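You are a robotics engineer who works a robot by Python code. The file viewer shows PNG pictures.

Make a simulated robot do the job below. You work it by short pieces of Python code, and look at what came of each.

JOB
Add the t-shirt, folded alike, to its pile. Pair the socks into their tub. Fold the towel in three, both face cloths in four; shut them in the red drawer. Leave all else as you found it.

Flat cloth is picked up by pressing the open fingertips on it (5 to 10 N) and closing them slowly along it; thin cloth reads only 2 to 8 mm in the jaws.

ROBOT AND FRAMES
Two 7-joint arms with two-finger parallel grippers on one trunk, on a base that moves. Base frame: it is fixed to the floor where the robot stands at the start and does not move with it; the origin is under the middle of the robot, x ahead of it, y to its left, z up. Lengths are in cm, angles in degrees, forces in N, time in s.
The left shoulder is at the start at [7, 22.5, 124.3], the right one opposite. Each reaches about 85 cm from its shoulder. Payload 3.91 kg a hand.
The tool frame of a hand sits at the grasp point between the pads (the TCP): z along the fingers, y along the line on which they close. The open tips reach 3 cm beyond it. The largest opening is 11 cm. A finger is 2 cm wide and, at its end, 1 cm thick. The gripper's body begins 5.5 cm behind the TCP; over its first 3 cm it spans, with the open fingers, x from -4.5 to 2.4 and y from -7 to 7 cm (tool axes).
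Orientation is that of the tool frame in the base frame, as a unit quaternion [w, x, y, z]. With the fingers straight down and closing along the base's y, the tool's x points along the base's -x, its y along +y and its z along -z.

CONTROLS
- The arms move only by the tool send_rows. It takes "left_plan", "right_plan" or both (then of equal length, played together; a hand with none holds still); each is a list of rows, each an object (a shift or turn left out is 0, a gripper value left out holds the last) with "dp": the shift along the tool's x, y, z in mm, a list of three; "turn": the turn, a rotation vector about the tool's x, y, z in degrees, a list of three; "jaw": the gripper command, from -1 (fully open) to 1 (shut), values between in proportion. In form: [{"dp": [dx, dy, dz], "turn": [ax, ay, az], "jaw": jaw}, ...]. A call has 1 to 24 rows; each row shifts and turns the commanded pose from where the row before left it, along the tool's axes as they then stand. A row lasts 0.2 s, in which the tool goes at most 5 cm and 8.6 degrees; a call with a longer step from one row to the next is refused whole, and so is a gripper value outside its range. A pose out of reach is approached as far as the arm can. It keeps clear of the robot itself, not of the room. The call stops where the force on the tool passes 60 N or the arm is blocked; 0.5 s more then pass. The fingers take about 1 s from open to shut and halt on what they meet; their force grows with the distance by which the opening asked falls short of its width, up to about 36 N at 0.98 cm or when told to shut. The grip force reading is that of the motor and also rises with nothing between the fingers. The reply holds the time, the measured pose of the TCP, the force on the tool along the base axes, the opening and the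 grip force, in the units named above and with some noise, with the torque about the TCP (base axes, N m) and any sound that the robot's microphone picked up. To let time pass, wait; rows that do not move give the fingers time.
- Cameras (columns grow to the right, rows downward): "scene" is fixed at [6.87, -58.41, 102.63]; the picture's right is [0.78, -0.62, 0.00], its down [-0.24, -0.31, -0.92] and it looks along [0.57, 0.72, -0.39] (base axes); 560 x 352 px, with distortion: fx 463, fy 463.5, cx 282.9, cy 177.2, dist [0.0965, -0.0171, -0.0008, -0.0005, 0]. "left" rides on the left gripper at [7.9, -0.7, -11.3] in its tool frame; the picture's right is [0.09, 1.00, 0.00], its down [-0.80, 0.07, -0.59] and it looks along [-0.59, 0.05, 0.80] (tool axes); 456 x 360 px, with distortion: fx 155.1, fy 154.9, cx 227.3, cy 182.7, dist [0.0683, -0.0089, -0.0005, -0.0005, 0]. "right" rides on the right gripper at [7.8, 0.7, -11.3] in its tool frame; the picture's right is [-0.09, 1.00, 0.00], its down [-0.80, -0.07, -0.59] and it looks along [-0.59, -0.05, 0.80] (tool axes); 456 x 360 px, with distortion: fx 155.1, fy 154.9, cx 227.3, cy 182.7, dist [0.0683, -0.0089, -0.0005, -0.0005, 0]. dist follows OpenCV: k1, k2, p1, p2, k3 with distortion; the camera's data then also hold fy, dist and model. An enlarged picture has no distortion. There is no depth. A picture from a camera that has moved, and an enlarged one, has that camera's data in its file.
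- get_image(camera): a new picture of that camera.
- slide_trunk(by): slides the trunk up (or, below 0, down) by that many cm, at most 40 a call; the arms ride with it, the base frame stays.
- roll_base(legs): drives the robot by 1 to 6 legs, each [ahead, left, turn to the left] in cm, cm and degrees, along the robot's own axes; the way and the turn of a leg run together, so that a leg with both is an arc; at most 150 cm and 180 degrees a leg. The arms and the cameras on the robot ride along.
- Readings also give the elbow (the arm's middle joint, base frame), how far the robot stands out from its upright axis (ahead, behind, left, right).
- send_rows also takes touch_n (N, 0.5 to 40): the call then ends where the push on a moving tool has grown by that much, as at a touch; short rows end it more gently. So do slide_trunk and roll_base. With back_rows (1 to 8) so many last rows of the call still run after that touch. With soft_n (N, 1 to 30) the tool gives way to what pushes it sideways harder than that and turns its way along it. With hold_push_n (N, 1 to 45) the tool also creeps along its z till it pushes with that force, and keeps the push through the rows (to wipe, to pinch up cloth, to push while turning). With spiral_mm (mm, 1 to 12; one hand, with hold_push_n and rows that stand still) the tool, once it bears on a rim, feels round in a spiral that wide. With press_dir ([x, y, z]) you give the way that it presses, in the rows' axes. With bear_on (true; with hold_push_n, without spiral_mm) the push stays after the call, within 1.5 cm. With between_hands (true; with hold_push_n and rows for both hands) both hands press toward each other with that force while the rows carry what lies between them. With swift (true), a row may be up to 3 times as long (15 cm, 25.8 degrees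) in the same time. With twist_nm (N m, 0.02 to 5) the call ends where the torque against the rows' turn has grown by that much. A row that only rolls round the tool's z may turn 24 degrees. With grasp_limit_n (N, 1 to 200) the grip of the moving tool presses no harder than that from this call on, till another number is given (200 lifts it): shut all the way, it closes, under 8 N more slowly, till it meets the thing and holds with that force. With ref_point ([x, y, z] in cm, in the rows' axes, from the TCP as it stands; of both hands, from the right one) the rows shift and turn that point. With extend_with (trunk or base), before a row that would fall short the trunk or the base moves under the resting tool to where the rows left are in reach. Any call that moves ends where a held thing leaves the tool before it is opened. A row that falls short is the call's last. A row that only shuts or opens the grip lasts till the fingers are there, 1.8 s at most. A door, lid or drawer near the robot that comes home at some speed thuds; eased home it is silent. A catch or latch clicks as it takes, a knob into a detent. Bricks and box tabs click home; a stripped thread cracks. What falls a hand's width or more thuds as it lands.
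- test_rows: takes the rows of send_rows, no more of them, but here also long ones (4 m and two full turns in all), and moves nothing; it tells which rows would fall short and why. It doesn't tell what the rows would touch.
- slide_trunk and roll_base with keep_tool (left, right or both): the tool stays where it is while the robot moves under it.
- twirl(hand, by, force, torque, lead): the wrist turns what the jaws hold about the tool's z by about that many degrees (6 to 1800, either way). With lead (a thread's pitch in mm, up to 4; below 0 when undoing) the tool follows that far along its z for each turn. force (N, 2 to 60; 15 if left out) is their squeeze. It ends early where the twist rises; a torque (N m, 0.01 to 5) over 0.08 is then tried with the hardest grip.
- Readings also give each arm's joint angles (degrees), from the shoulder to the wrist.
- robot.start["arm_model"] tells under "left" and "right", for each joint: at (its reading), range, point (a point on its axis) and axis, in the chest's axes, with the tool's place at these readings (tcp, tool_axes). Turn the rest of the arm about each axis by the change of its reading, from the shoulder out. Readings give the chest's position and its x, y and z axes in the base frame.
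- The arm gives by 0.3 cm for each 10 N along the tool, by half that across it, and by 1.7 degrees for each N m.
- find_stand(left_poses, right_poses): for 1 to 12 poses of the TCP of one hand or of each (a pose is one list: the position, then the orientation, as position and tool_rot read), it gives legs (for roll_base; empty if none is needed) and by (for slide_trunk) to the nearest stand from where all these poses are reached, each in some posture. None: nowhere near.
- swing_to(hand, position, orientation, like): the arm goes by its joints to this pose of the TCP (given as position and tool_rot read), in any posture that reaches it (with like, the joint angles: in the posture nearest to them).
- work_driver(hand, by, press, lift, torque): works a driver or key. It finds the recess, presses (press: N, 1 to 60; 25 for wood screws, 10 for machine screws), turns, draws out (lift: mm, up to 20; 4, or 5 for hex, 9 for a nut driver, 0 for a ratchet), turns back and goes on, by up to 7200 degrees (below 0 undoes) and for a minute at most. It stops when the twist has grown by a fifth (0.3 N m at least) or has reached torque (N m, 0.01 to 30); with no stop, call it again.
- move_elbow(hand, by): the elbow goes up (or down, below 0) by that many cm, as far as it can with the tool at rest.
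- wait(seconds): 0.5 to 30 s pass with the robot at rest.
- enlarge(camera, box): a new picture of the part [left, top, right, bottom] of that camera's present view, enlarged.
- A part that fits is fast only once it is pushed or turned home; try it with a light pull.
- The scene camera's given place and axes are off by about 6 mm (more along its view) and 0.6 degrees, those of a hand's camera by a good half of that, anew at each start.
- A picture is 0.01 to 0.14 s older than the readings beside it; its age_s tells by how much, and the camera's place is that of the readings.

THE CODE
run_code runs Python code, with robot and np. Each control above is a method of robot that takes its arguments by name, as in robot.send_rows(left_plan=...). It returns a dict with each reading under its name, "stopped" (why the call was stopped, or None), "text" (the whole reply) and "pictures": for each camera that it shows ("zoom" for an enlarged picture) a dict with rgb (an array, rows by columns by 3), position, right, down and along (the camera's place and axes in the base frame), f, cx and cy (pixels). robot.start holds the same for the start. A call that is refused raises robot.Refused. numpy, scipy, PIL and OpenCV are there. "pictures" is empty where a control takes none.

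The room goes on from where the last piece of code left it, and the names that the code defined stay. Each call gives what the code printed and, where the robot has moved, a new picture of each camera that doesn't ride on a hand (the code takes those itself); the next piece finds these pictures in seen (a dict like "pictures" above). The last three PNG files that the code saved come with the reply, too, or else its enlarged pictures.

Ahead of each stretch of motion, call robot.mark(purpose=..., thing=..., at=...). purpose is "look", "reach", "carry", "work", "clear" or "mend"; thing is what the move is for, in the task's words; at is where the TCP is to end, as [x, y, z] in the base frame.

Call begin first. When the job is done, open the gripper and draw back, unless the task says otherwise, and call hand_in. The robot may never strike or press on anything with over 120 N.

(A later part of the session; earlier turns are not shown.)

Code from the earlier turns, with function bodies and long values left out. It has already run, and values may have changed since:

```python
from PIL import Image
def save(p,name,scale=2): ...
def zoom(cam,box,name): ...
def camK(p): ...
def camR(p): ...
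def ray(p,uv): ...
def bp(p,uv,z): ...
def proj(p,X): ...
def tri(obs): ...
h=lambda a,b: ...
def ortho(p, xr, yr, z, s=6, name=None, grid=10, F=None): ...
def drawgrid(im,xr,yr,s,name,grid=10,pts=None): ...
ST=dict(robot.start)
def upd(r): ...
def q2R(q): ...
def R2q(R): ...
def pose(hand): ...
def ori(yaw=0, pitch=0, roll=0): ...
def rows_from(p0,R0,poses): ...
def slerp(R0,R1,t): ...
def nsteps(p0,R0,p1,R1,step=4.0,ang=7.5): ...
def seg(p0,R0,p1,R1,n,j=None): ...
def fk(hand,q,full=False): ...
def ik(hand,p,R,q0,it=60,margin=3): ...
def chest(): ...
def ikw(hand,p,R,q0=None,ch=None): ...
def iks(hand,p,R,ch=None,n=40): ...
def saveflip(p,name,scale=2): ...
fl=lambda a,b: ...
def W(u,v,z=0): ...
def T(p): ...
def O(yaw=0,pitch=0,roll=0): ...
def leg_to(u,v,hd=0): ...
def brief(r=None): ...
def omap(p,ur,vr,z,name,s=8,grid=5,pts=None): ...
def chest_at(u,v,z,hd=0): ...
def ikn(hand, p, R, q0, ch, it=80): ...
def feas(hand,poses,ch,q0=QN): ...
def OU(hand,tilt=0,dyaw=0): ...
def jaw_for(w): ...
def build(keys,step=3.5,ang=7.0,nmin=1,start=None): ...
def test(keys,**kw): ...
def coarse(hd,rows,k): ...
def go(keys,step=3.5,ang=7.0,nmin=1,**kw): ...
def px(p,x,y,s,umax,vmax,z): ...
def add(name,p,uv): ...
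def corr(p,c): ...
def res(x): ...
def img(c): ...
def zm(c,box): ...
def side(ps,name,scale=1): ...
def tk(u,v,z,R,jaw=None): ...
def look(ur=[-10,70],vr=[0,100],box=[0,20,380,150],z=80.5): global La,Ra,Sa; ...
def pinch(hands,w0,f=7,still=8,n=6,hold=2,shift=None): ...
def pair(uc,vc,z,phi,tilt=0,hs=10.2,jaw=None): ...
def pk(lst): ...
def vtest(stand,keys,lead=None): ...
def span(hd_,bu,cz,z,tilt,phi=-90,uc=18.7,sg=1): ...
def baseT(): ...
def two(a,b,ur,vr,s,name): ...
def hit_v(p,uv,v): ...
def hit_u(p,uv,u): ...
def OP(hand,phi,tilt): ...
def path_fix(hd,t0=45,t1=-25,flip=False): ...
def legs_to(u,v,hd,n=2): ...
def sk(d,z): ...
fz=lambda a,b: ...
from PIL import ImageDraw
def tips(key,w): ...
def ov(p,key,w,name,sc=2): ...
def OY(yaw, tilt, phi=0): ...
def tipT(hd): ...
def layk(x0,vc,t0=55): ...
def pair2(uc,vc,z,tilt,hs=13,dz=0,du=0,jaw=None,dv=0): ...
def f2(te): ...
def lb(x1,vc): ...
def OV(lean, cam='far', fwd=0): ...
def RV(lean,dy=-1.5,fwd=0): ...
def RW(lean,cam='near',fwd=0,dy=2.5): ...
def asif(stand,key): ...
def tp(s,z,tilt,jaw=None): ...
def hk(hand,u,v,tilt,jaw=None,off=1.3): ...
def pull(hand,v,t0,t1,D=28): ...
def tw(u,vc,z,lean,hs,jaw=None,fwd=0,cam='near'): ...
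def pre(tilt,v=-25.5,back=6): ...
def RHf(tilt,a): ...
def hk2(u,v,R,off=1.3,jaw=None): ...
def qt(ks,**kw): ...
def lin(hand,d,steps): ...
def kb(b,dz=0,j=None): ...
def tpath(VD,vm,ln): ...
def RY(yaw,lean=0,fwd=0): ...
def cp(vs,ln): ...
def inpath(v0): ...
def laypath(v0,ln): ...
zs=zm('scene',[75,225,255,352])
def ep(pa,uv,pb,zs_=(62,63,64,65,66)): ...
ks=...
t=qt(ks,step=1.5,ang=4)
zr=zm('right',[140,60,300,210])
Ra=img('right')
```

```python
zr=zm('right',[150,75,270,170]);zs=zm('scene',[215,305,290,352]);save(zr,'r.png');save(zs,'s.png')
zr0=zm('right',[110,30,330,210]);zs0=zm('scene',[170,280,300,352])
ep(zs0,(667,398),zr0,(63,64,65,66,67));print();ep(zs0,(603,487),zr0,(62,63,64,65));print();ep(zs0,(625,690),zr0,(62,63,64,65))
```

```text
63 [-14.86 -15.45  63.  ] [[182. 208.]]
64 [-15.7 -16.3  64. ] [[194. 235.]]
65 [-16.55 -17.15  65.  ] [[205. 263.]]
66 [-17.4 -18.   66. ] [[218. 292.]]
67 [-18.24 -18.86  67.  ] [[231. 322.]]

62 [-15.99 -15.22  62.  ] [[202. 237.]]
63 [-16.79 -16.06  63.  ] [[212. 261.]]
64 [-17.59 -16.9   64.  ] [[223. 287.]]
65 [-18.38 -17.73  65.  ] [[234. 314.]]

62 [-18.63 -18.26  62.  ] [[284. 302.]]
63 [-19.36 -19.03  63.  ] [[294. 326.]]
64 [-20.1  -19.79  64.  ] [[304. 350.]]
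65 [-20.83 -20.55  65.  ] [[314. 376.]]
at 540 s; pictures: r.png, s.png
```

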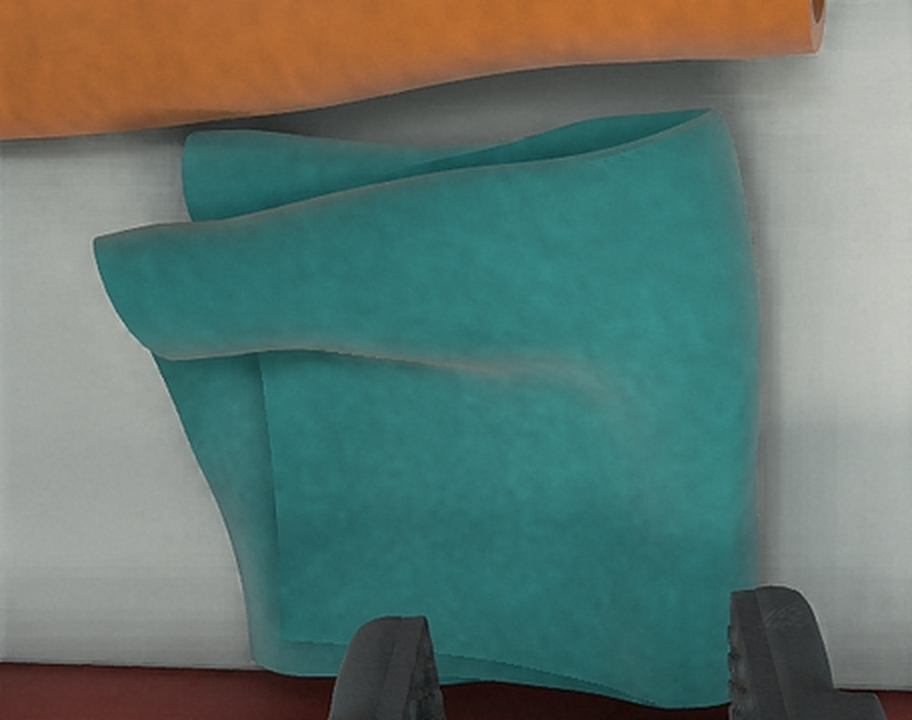

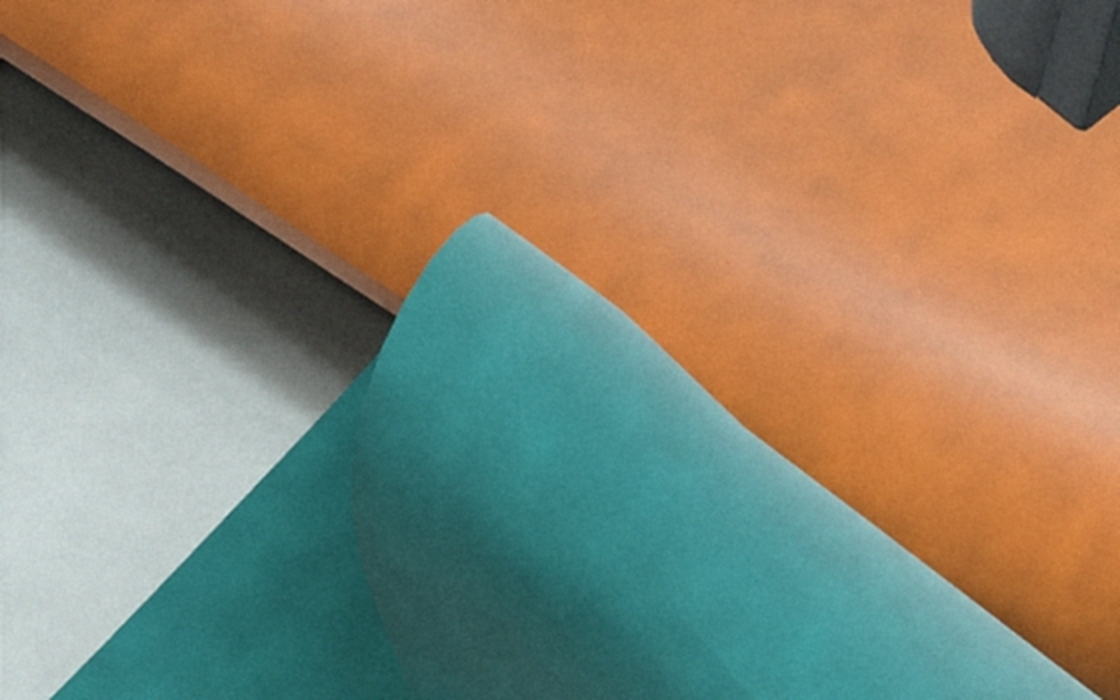

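```python
Rp=RY(180,11)
g1={'right':[tk(-12,-24,82,RY(180,10,3)),tk(-2,-14,88.5,RY(180,10,3)),tk(8.2,-7.3,87,Rp,jaw_for(5.2))]}
rest=[tk(8.2,-7.1,80.3,Rp),tk(8.2,-5,80.3,Rp),tk(8,-3.5,93.5,RY(180,14)),tk(-8,-5,92,RY(180,22,4)),tk(-19,-4,84,RY(180,35)),tk(-22.5,-2,76,RY(180,50)),tk(-23,-2,72,RY(180,52)),tk(-23,-13.6,64.1,RY(180,36))]
print(qt({'right':g1['right']+rest},step=4.5,ang=8.4))
t=qt(g1,step=3);print(t)
if t=='ok':
    robot.mark(purpose='reach',thing='spine of the folded purple face cloth',at=list(W(*rest[0][:3])))
    go(g1,step=3);brief()
Ra=img('right');save(zm('right',[90,50,330,230]),'r.png');omap(Ra,[-3,20],[-18,12],82,'b.png',s=20)
```

```text
ok
ok
EXTRA ["right joints allow a turn about the tool's z of: [210.0, -180.0]"]
t=542.9 stopped=None
 left T=[-6.41 14.15 95.97] z=[ 0.13 -0.08 -0.99] y=[ 0.    1.   -0.08] F=[ 0.55 -0.32  1.9 ] open=5.04 grip=0.1 j=[ 55  84 -85 138 -62 -27 136]
 right T=[ 8.08 -7.68 89.83] z=[ 0.    0.19 -0.98] y=[ 0.01 -0.98 -0.19] F=[-2.16 -0.56  0.7 ] open=5.21 grip=0.2 j=[ 67  14 -93  82 -68 -17 -27]
 baseT=[-35.45 -12.09] hd=-0.2 chestz=133.2
at 543 s; pictures: scene, r.png, b.png
```

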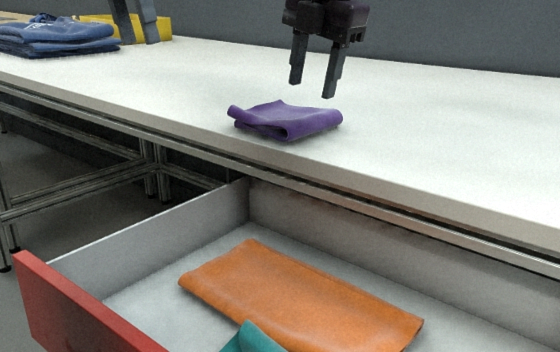

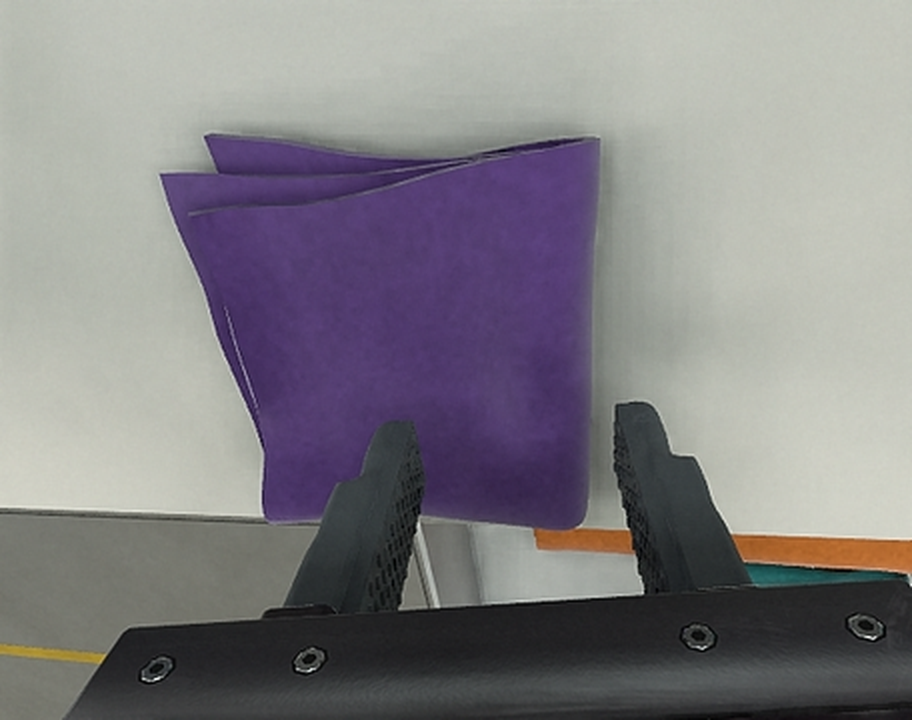

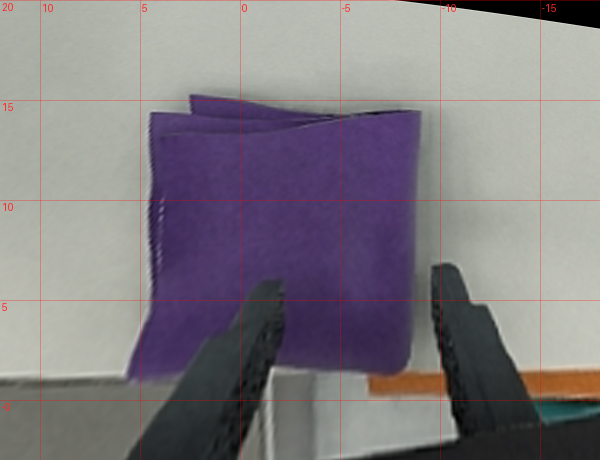

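```python
Rp=RY(178,11)
go({'right':[tk(8.1,-7.05,84,Rp),tk(8.1,-7.05,81.2,Rp)]},step=1.4)
pinch(['right'],5.2,f=8,still=5,n=8,shift={'right':(0.05,2.05)});print(tipT('right'))
save(zm('right',[110,50,330,220]),'q.png')
if ST['right_opening']>0.7:
    robot.mark(purpose='carry',thing='folded purple face cloth into the red drawer',at=list(W(*tk(-23,-13.6,64.1,RY(180,36))[:3])))
    go({'right':[tk(8.1,-4.6,86,RY(178,12)),tk(7,-3.5,93.5,RY(179,15))]},step=2);brief()
save(zm('right',[110,50,350,230]),'r.png');save(zm('scene',[200,20,400,150]),'s.png')
```

```text
EXTRA ["right joints allow a turn about the tool's z of: [270.0, -180.0]"]
[]
t=547.8 stopped=None
 left T=[-6.39 14.19 95.95] z=[ 0.13 -0.08 -0.99] y=[ 0.    1.   -0.08] F=[ 0.06 -0.22  1.9 ] open=5.04 grip=0.0 j=[ 55  84 -85 138 -62 -26 136]
 right T=[ 8.29 -5.55 83.93] z=[ 0.    0.2  -0.98] y=[-0.04 -0.98 -0.2 ] F=[-0.35 -4.53  5.9 ] open=1.28 grip=33.1 j=[ 62   7 -96  70 -61 -17 -32]
 baseT=[-35.45 -12.09] hd=-0.2 chestz=133.2
[ 8.29 -4.97 80.99]
EXTRA ["right joints allow a turn about the tool's z of: [190.0, -190.0]"]
t=549.7 stopped=None
 left T=[-6.39 14.2  95.94] z=[ 0.13 -0.08 -0.99] y=[ 0.    1.   -0.08] F=[0.57 0.29 1.1 ] open=5.04 grip=0.2 j=[ 55  84 -85 138 -62 -26 136]
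 right T=[ 6.98 -4.19 96.12] z=[ 0.    0.25 -0.97] y=[-0.02 -0.97 -0.25] F=[ 0.63 -1.36 -0.9 ] open=1.21 grip=30.8 j=[ 71  12 -88  89 -72 -15 -18]
 baseT=[-35.45 -12.09] hd=-0.2 chestz=133.2
at 551 s; pictures: scene, q.png, r.png, s.png
```

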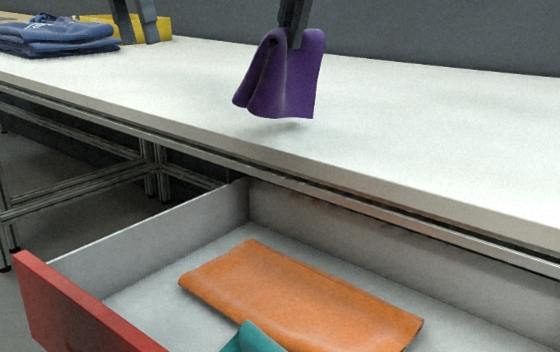

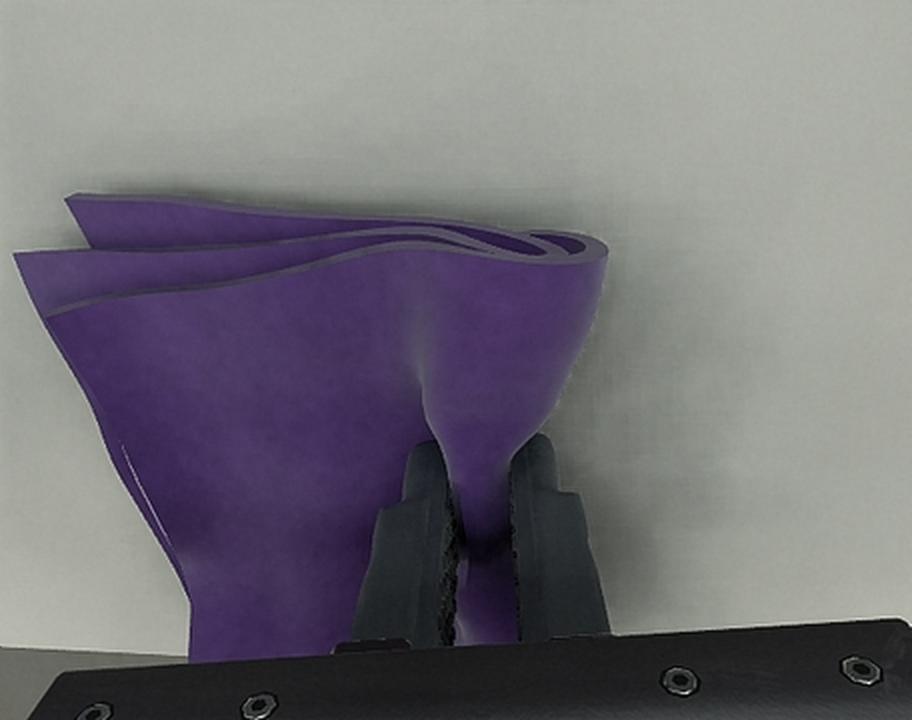

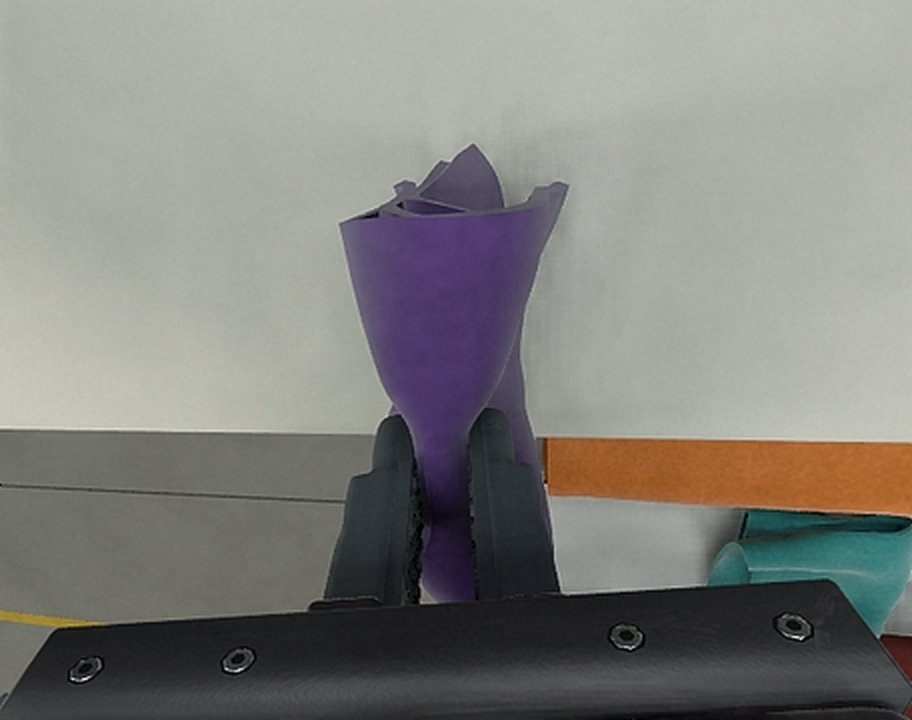

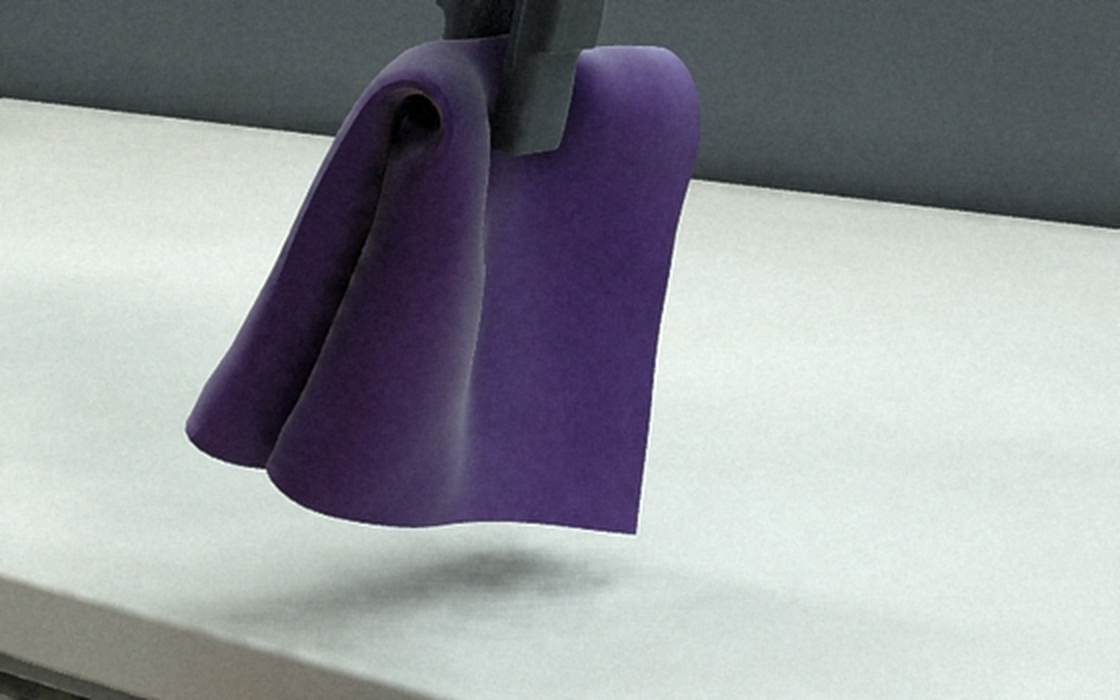

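```python
ks={'right':[tk(-8,-5,92.3,RY(180,22,3)),tk(-18,-5,86,RY(180,34)),tk(-21.7,-3,79,RY(180,47)),tk(-22.7,-2.2,74,RY(180,54))]}
t=qt(ks,step=2.6,ang=6);print(t)
if t=='ok': go(ks,step=2.6,ang=6);brief();print(tipT('right'))
zs=zm('scene',[55,205,235,332]);zr=zm('right',[170,60,330,210]);save(zs,'s.png');save(zr,'r.png')
```

```text
ok
EXTRA ["right joints allow a turn about the tool's z of: [310.0, -120.0]"]
t=554.6 stopped=None
 left T=[-6.38 14.2  95.94] z=[ 0.13 -0.08 -0.99] y=[ 0.    1.   -0.08] F=[ 0.13 -0.34  1.  ] open=5.04 grip=0.2 j=[ 55  84 -85 138 -62 -26 136]
 right T=[-22.79  -4.63  75.93] z=[-0.    0.81 -0.59] y=[ 0.   -0.59 -0.81] F=[-0.67  1.17  1.3 ] open=1.14 grip=28.8 j=[  28   30 -119   93   12   -5  -67]
 baseT=[-35.45 -12.09] hd=-0.2 chestz=133.2
[-22.8   -2.21  74.17]
at 555 s; pictures: scene, s.png, r.png
```

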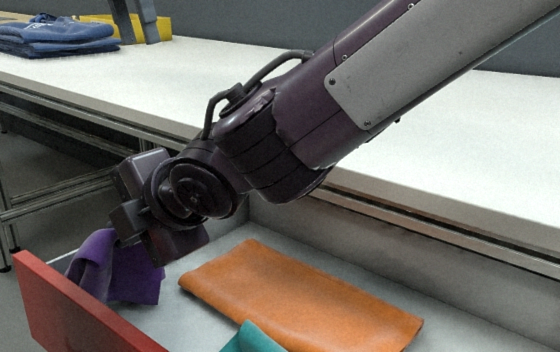

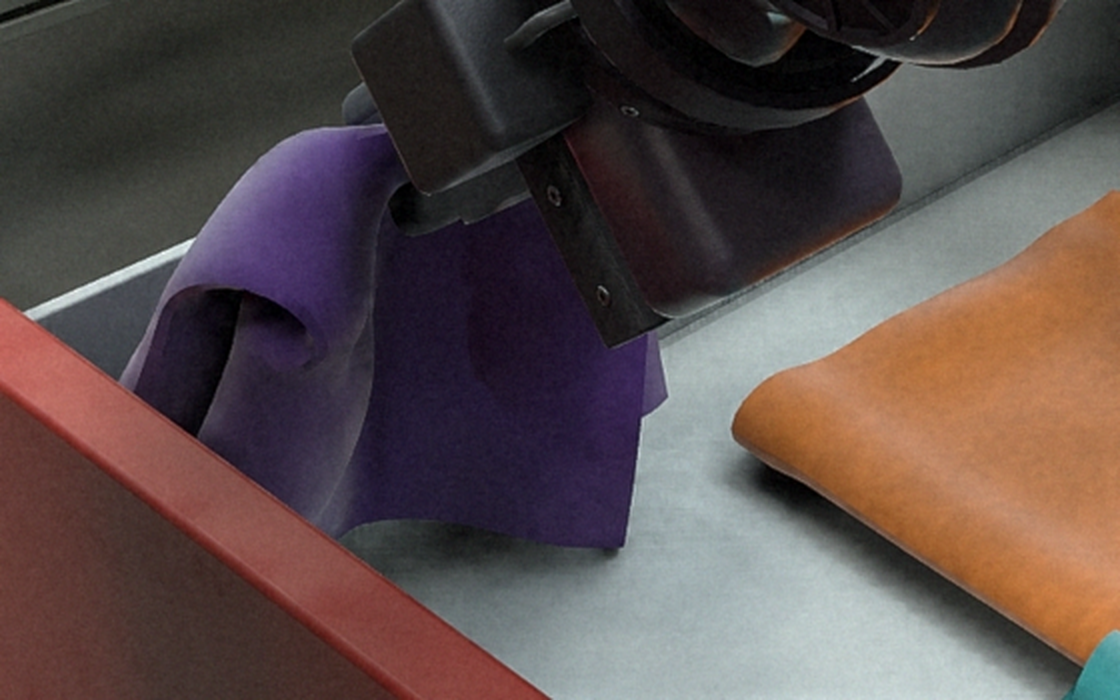

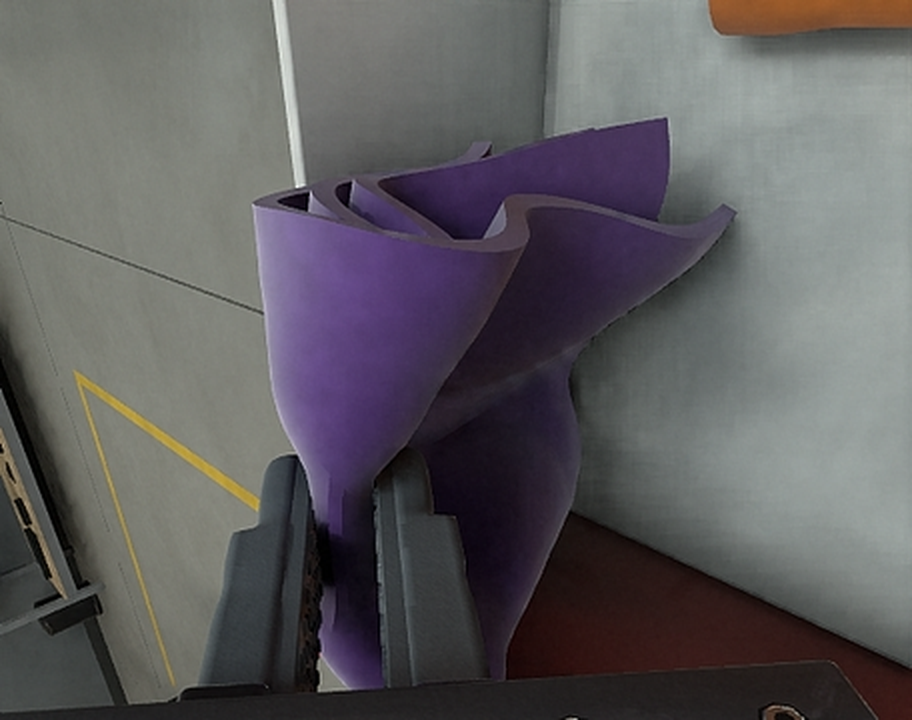

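```python
for n,a,b in(('outer',(624,547),(735,211)),('inner',(667,398),(667,119))):
    X,e=tri([(zs,h(*a)),(zr,h(*b))]);print(n,T(X),e)
ep(zr,(572,362),zs,(62,63,64,65));print();ep(zr,(580,450),zs,(62,63,64,65))
```

```text
outer [-19.43  -2.97  61.8 ] [2.3, 2.6]
inner [-17.16  -2.31  64.54] [1.1, 1.4]
62 [-24.57   1.72  62.  ] [[323. 562.]]
63 [-24.08   0.91  63.  ] [[354. 532.]]
64 [-23.58   0.1   64.  ] [[386. 501.]]
65 [-23.09  -0.71  65.  ] [[418. 470.]]

62 [-27.58   1.01  62.  ] [[221. 639.]]
63 [-26.94   0.24  63.  ] [[258. 604.]]
64 [-26.3   -0.53  64.  ] [[295. 569.]]
65 [-25.65  -1.3   65.  ] [[333. 533.]]
at 555 s; pictures: none, as the robot has not moved
```

```python
ks={'right':[tk(-22.9,-5.2,73.6,RY(180,54)),tk(-23,-8.3,71.6,RY(180,52)),tk(-23,-11.2,68.6,RY(180,47)),tk(-23,-13.2,65.9,RY(180,41)),tk(-23,-13.9,64.3,RY(180,37))]}
t=qt(ks,step=1.3,ang=4);print(t)
if t=='ok':
    go({'right':ks['right'][:2]},step=1.3,ang=4)
zs=zm('scene',[75,215,255,342]);zr=zm('right',[170,60,330,210]);save(zs,'s.png');save(zr,'r.png');print(tipT('right'))
```

```text
ok
EXTRA ["right joints allow a turn about the tool's z of: [310.0, -120.0]"]
[-23.01  -8.34  71.48]
at 557 s; pictures: scene, s.png, r.png
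```

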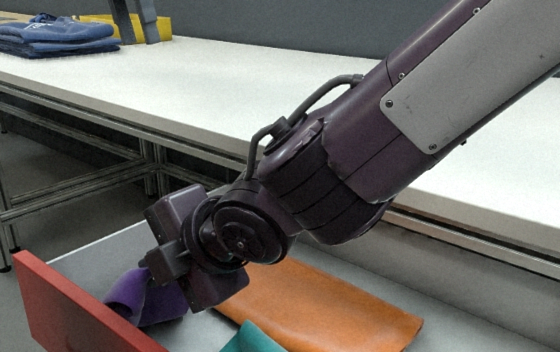

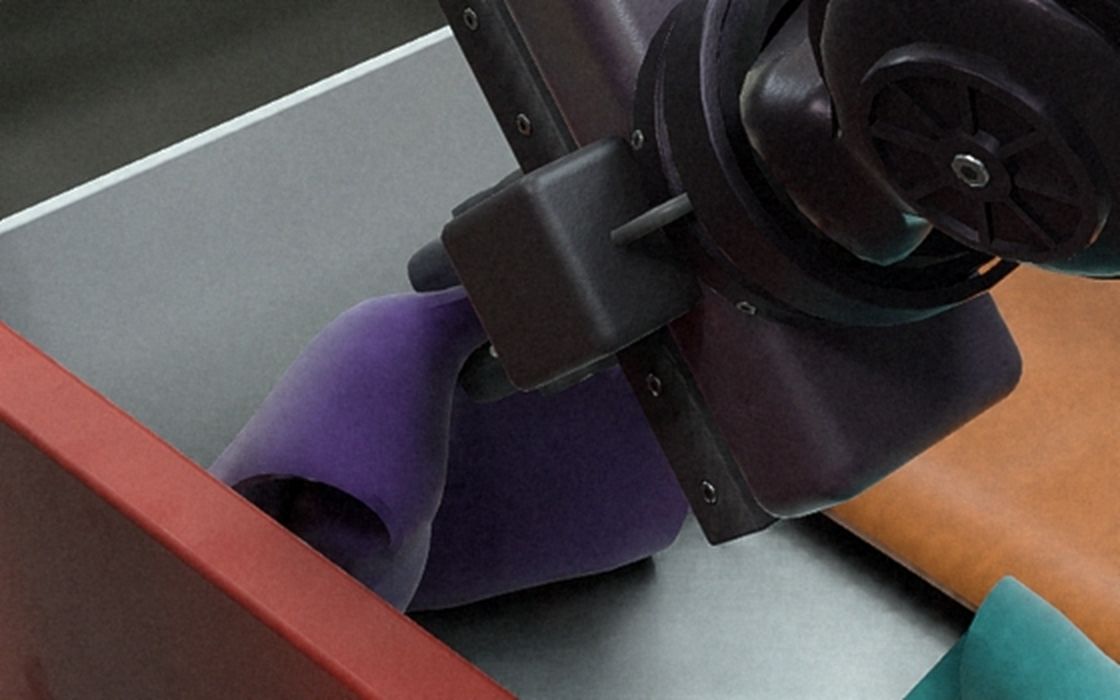

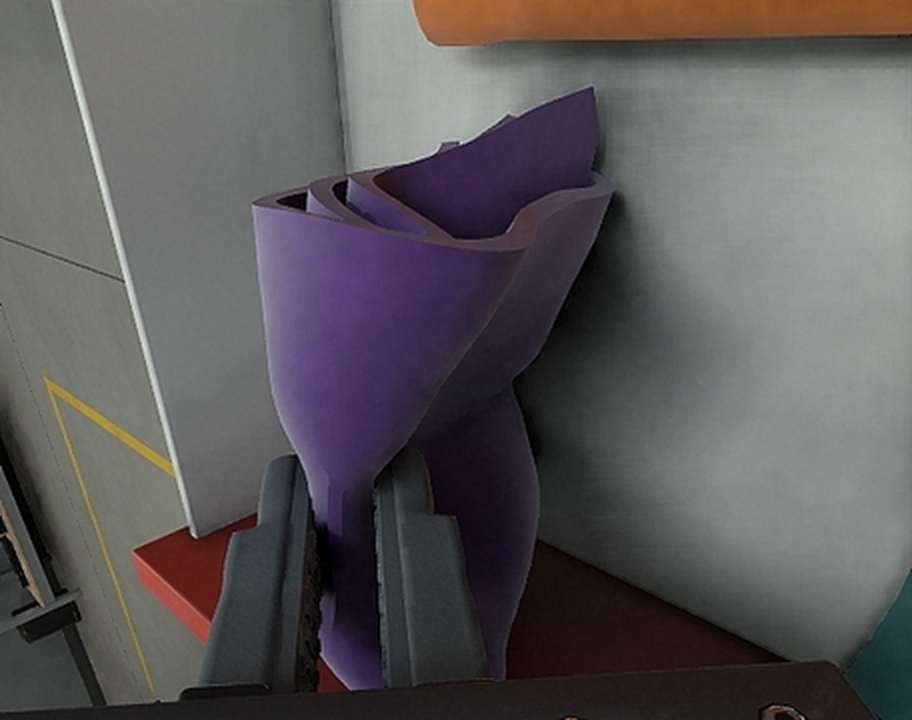

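```python
go({'right':ks['right'][2:]},step=1.3,ang=4);print(tipT('right'))
zs=zm('scene',[85,225,285,352]);zr=zm('right',[140,60,300,210]);save(zs,'s.png');save(zr,'r.png')
```

```text
EXTRA ["right joints allow a turn about the tool's z of: [330.0, -120.0]"]
[-23.   -13.88  64.38]
at 559 s; pictures: scene, s.png, r.png
```

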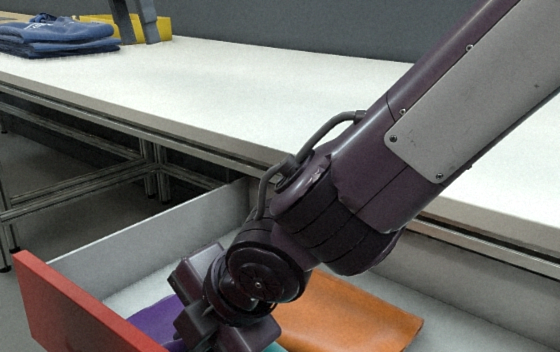

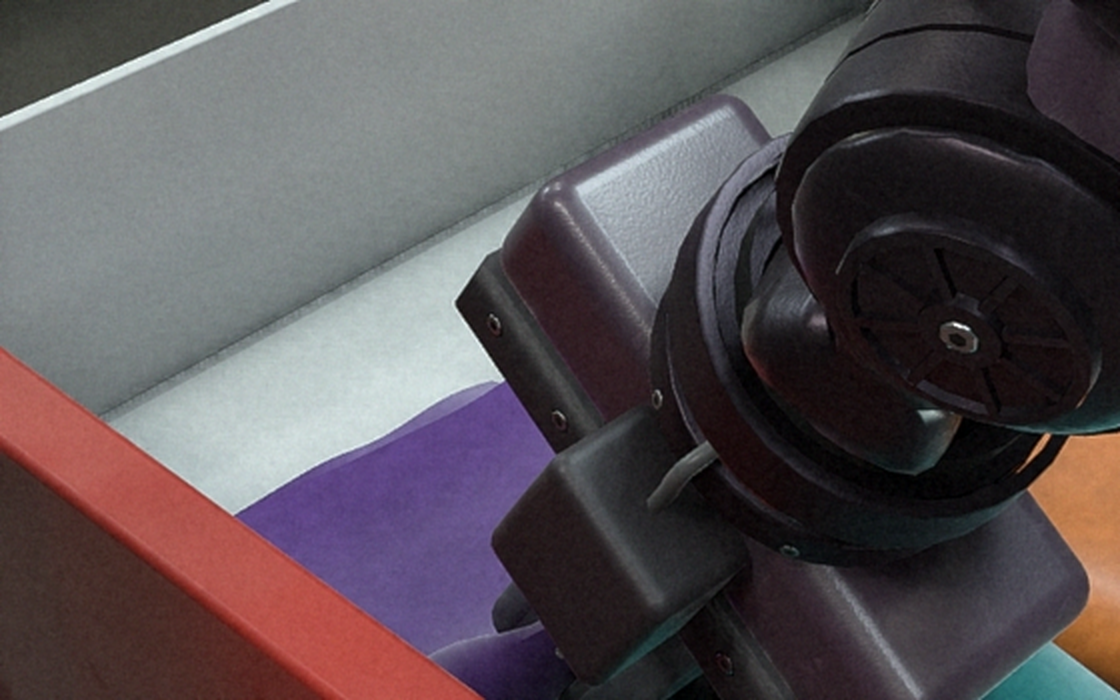

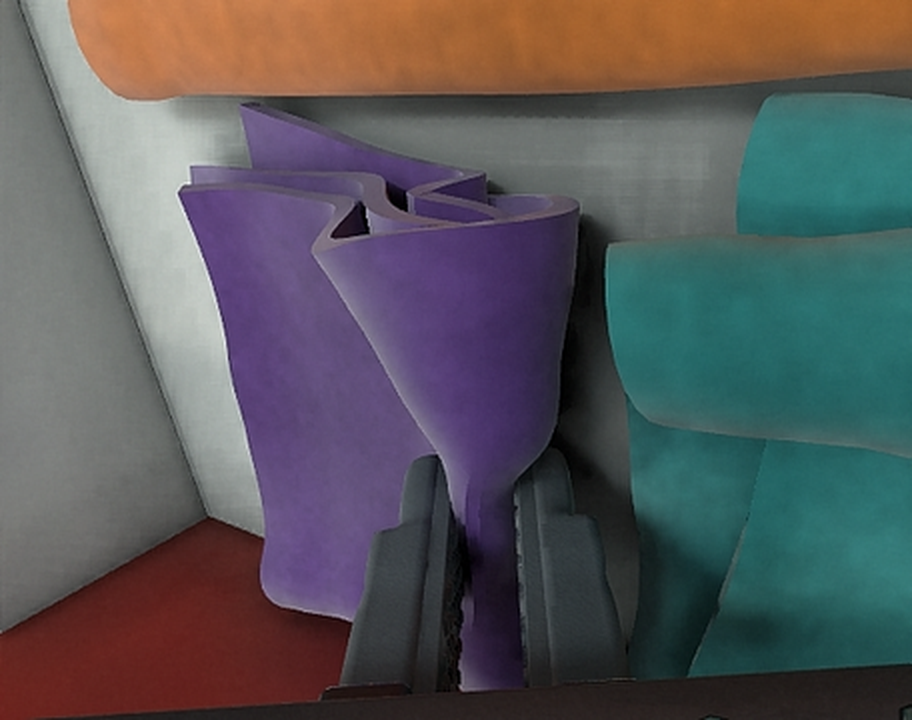

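```python
robot.mark(purpose='clear',thing='purple face cloth in the drawer',at=list(W(*tk(-22,-16,76,RY(180,12))[:3])))
go({'right':[tk(-23,-14.2,64.7,RY(180,33),jaw_for(3.4))]},nmin=4)
go({'right':[tk(-23,-16.6,68,RY(180,30)),tk(-22,-17,76,RY(180,14))]},step=1.8,ang=6);brief()
Ra=img('right');save(zm('right',[110,30,350,210]),'r.png');omap(Ra,[-33,-8],[-36,6],63,'b.png',s=22);save(zm('scene',[85,225,285,352]),'s.png')
```

```text
EXTRA ["right joints allow a turn about the tool's z of: [330.0, -120.0]"]
EXTRA ["right joints allow a turn about the tool's z of: [360.0, -150.0]"]
t=562.3 stopped=None
 left T=[-6.39 14.16 95.96] z=[ 0.13 -0.08 -0.99] y=[ 0.    1.   -0.08] F=[-0.24 -0.66  1.2 ] open=5.04 grip=0.1 j=[ 55  84 -85 138 -62 -26 136]
 right T=[-22.01 -17.77  78.94] z=[ 0.    0.24 -0.97] y=[-0.   -0.97 -0.24] F=[ 0.26  0.76 -0.2 ] open=3.34 grip=0.1 j=[  38   42 -115  116  -22  -50  -50]
 baseT=[-35.45 -12.09] hd=-0.2 chestz=133.2
at 562 s; pictures: scene, r.png, b.png, s.png
```

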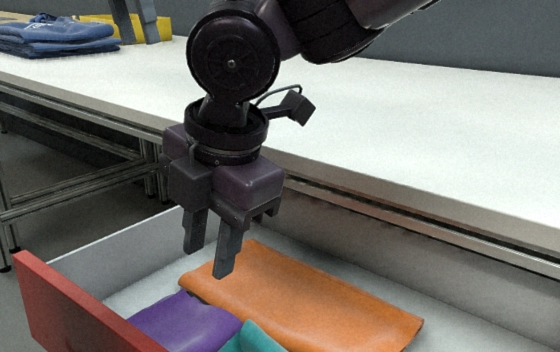

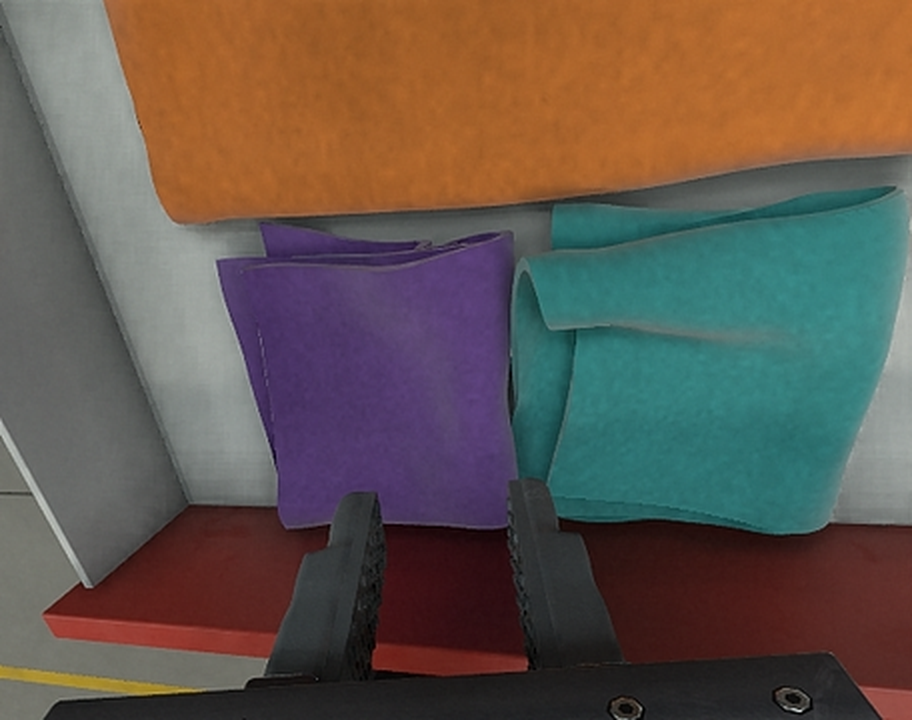

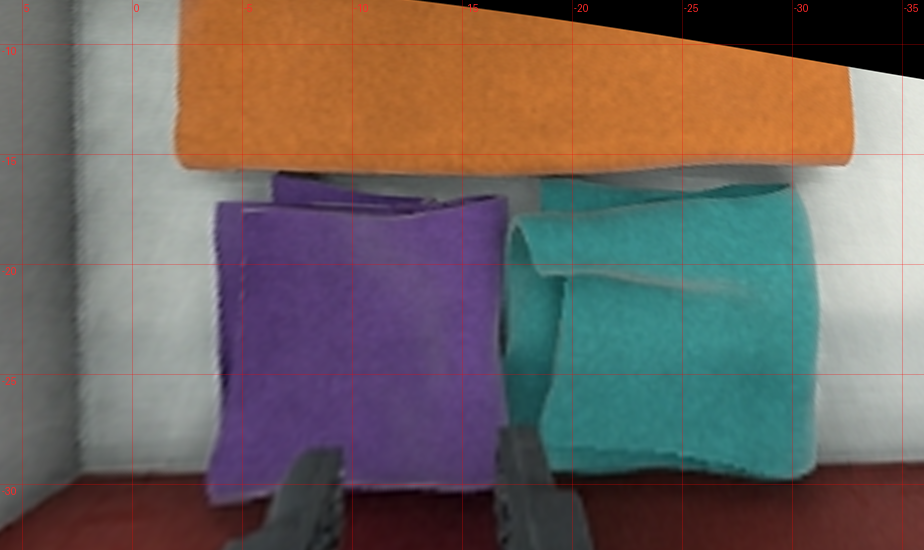

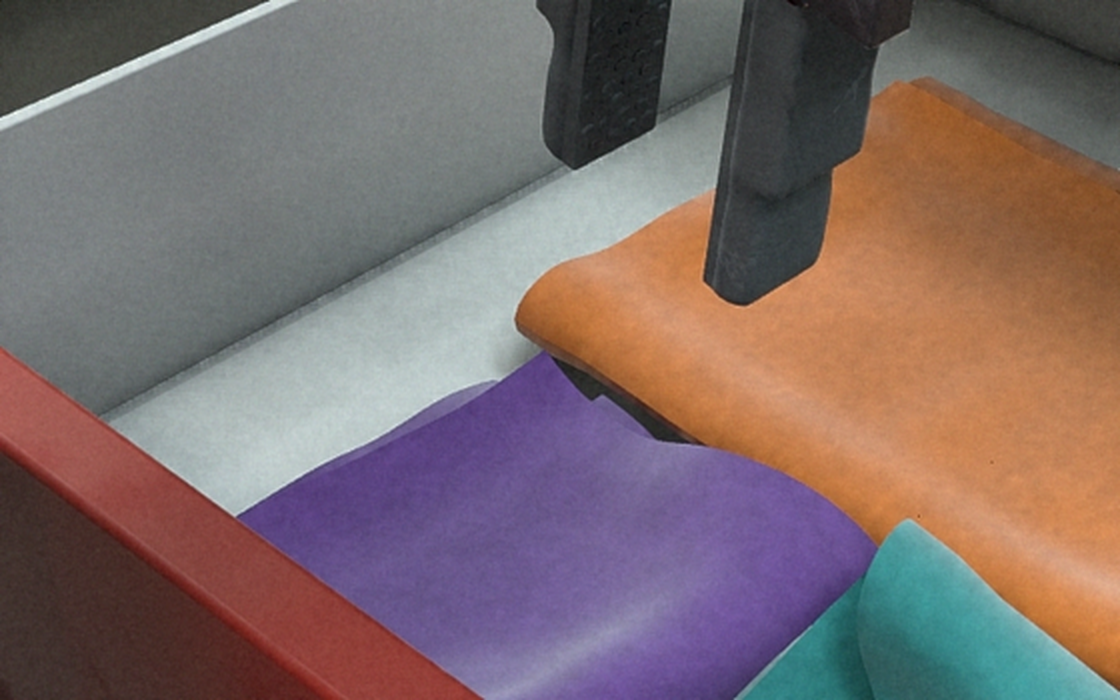

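```python
save(zm('right',[160,70,255,120]),'r.png');save(zm('scene',[150,275,250,338]),'s.png');save(zm('right',[235,65,350,170]),'q.png')
```

```text
at 562 s; pictures: r.png, s.png, q.png
```

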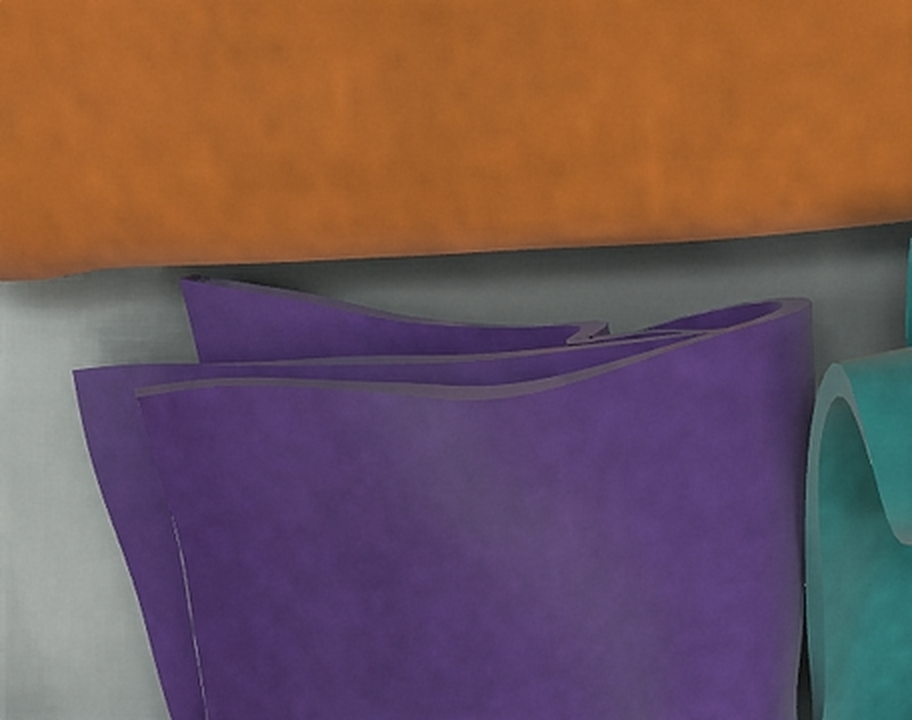

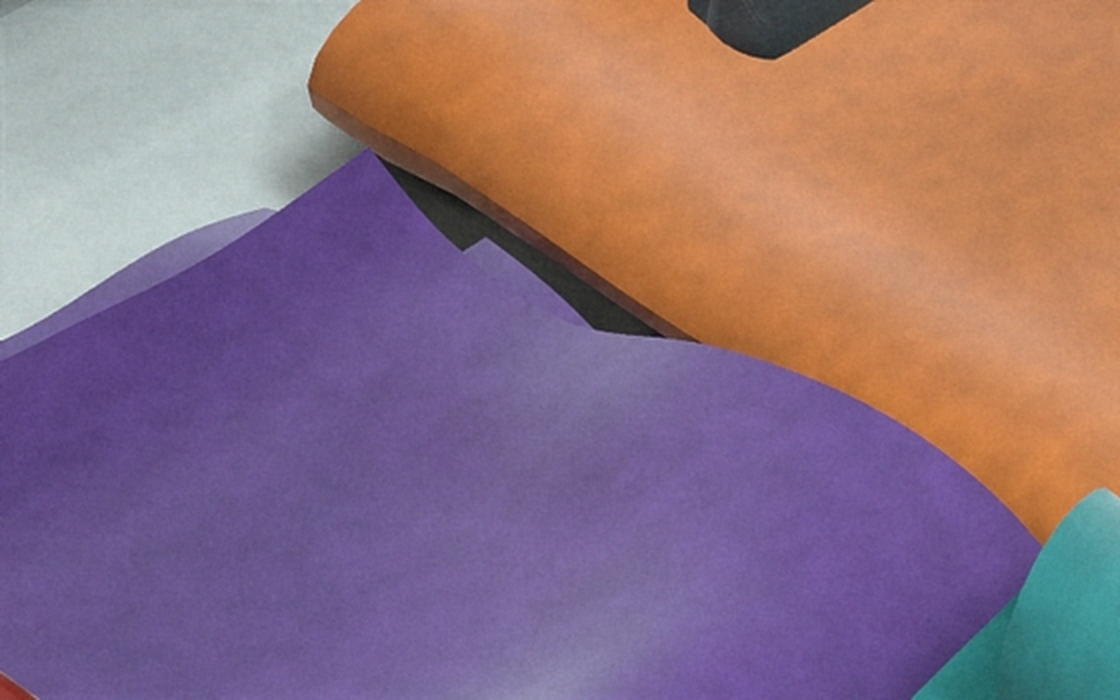

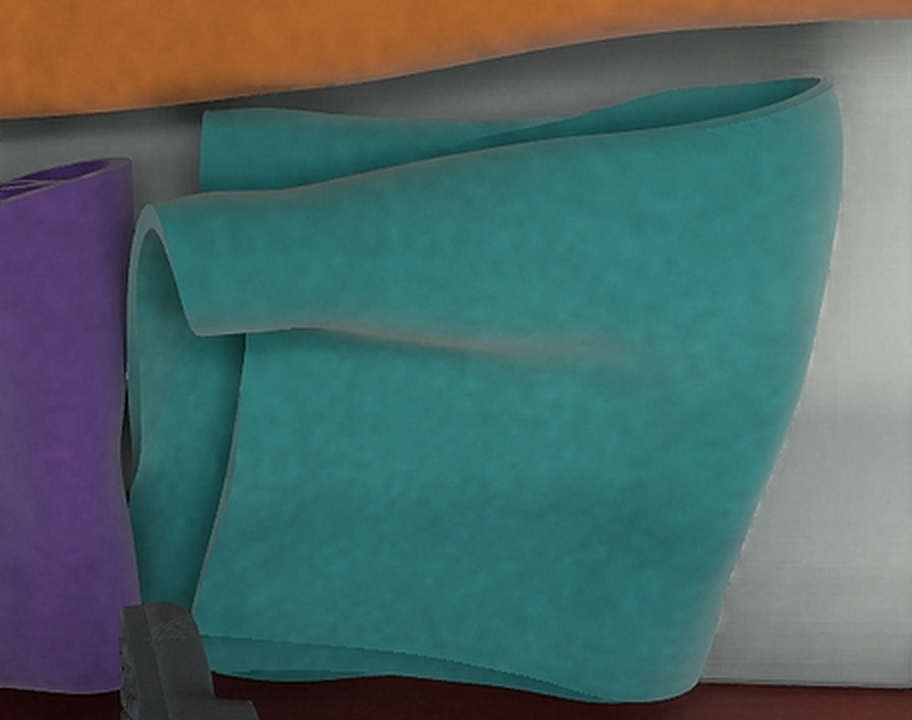

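```python
ub,vb=-35.0,-24.5
R0=pose('right')[1]
res=[]
for a in(-18,-25):
  RH=RHf(56,a)
  for mid in([tk(-27,-29,77,RY(135,15,8)),tk(-35,-30,76,RHf(35,a-2))],[tk(-26,-30,77,RY(125,15,12)),tk(-35.5,-30,75.5,RHf(42,a))]):
    ks={'right':mid+[hk2(ub,vb,RH,5.2),hk2(ub,vb,RH,1.2)]}
    t1=qt(ks,step=2.6,ang=7);t2=qt({'right':ks['right']+[hk2(-19,-24.2,RH,1.2),hk2(-3,-24,RH,1.2),hk2(-3,-24,RH,7)]},step=4.5,ang=8.4)
    print(a,t1,'||',t2);res.append((ks,t1,t2,RH))
```

```text
-18 ok || ok
-18 ok || ok
-25 ok || ok
-25 ok || ok
at 562 s; pictures: scene
```

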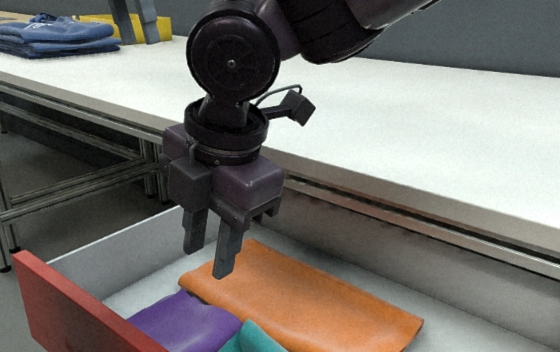

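```python
ks,_,_,RH=res[0]
robot.mark(purpose='reach',thing='handle of the red drawer',at=list(W(*ks['right'][-1][:3])))
go({'right':ks['right'][:3]},step=2.6,ang=7);brief()
print({k:T(v) for k,v in ST.items() if 'elbow' in k and len(v)==3})
zr=zm('right',[150,70,310,220]);im=Image.fromarray(np.asarray(zr['rgb']).astype(np.uint8)).resize((912,720));d=ImageDraw.Draw(im)
for q in (proj(zr,[W(ub,v,67.8) for v in(-17,-20,-24.5,-28)])+.5)*2: d.ellipse([q[0]-3,q[1]-3,q[0]+3,q[1]+3],fill=(0,255,0))
im.save('r.png')
```

```text
EXTRA ["right joints allow a turn about the tool's z of: [330.0, -150.0]"]
t=566.9 stopped=None
 left T=[-6.44 14.19 95.96] z=[ 0.13 -0.08 -0.99] y=[ 0.    1.   -0.08] F=[-0.57  0.22  0.5 ] open=5.04 grip=0.1 j=[ 55  84 -85 138 -62 -26 136]
 right T=[-38.98 -26.1   70.37] z=[ 0.79  0.32 -0.53] y=[-0.56  0.   -0.83] F=[ 0.58  2.74 -1.6 ] open=3.34 grip=0.1 j=[-35  15 -84  35  80  23 -22]
 baseT=[-35.45 -12.09] hd=-0.2 chestz=133.2
{'left_elbow': array([-23.62,  40.39, 130.5 ]), 'right_elbow': array([-45.14, -39.68, 108.9 ])}
at 567 s; pictures: scene, r.png
```

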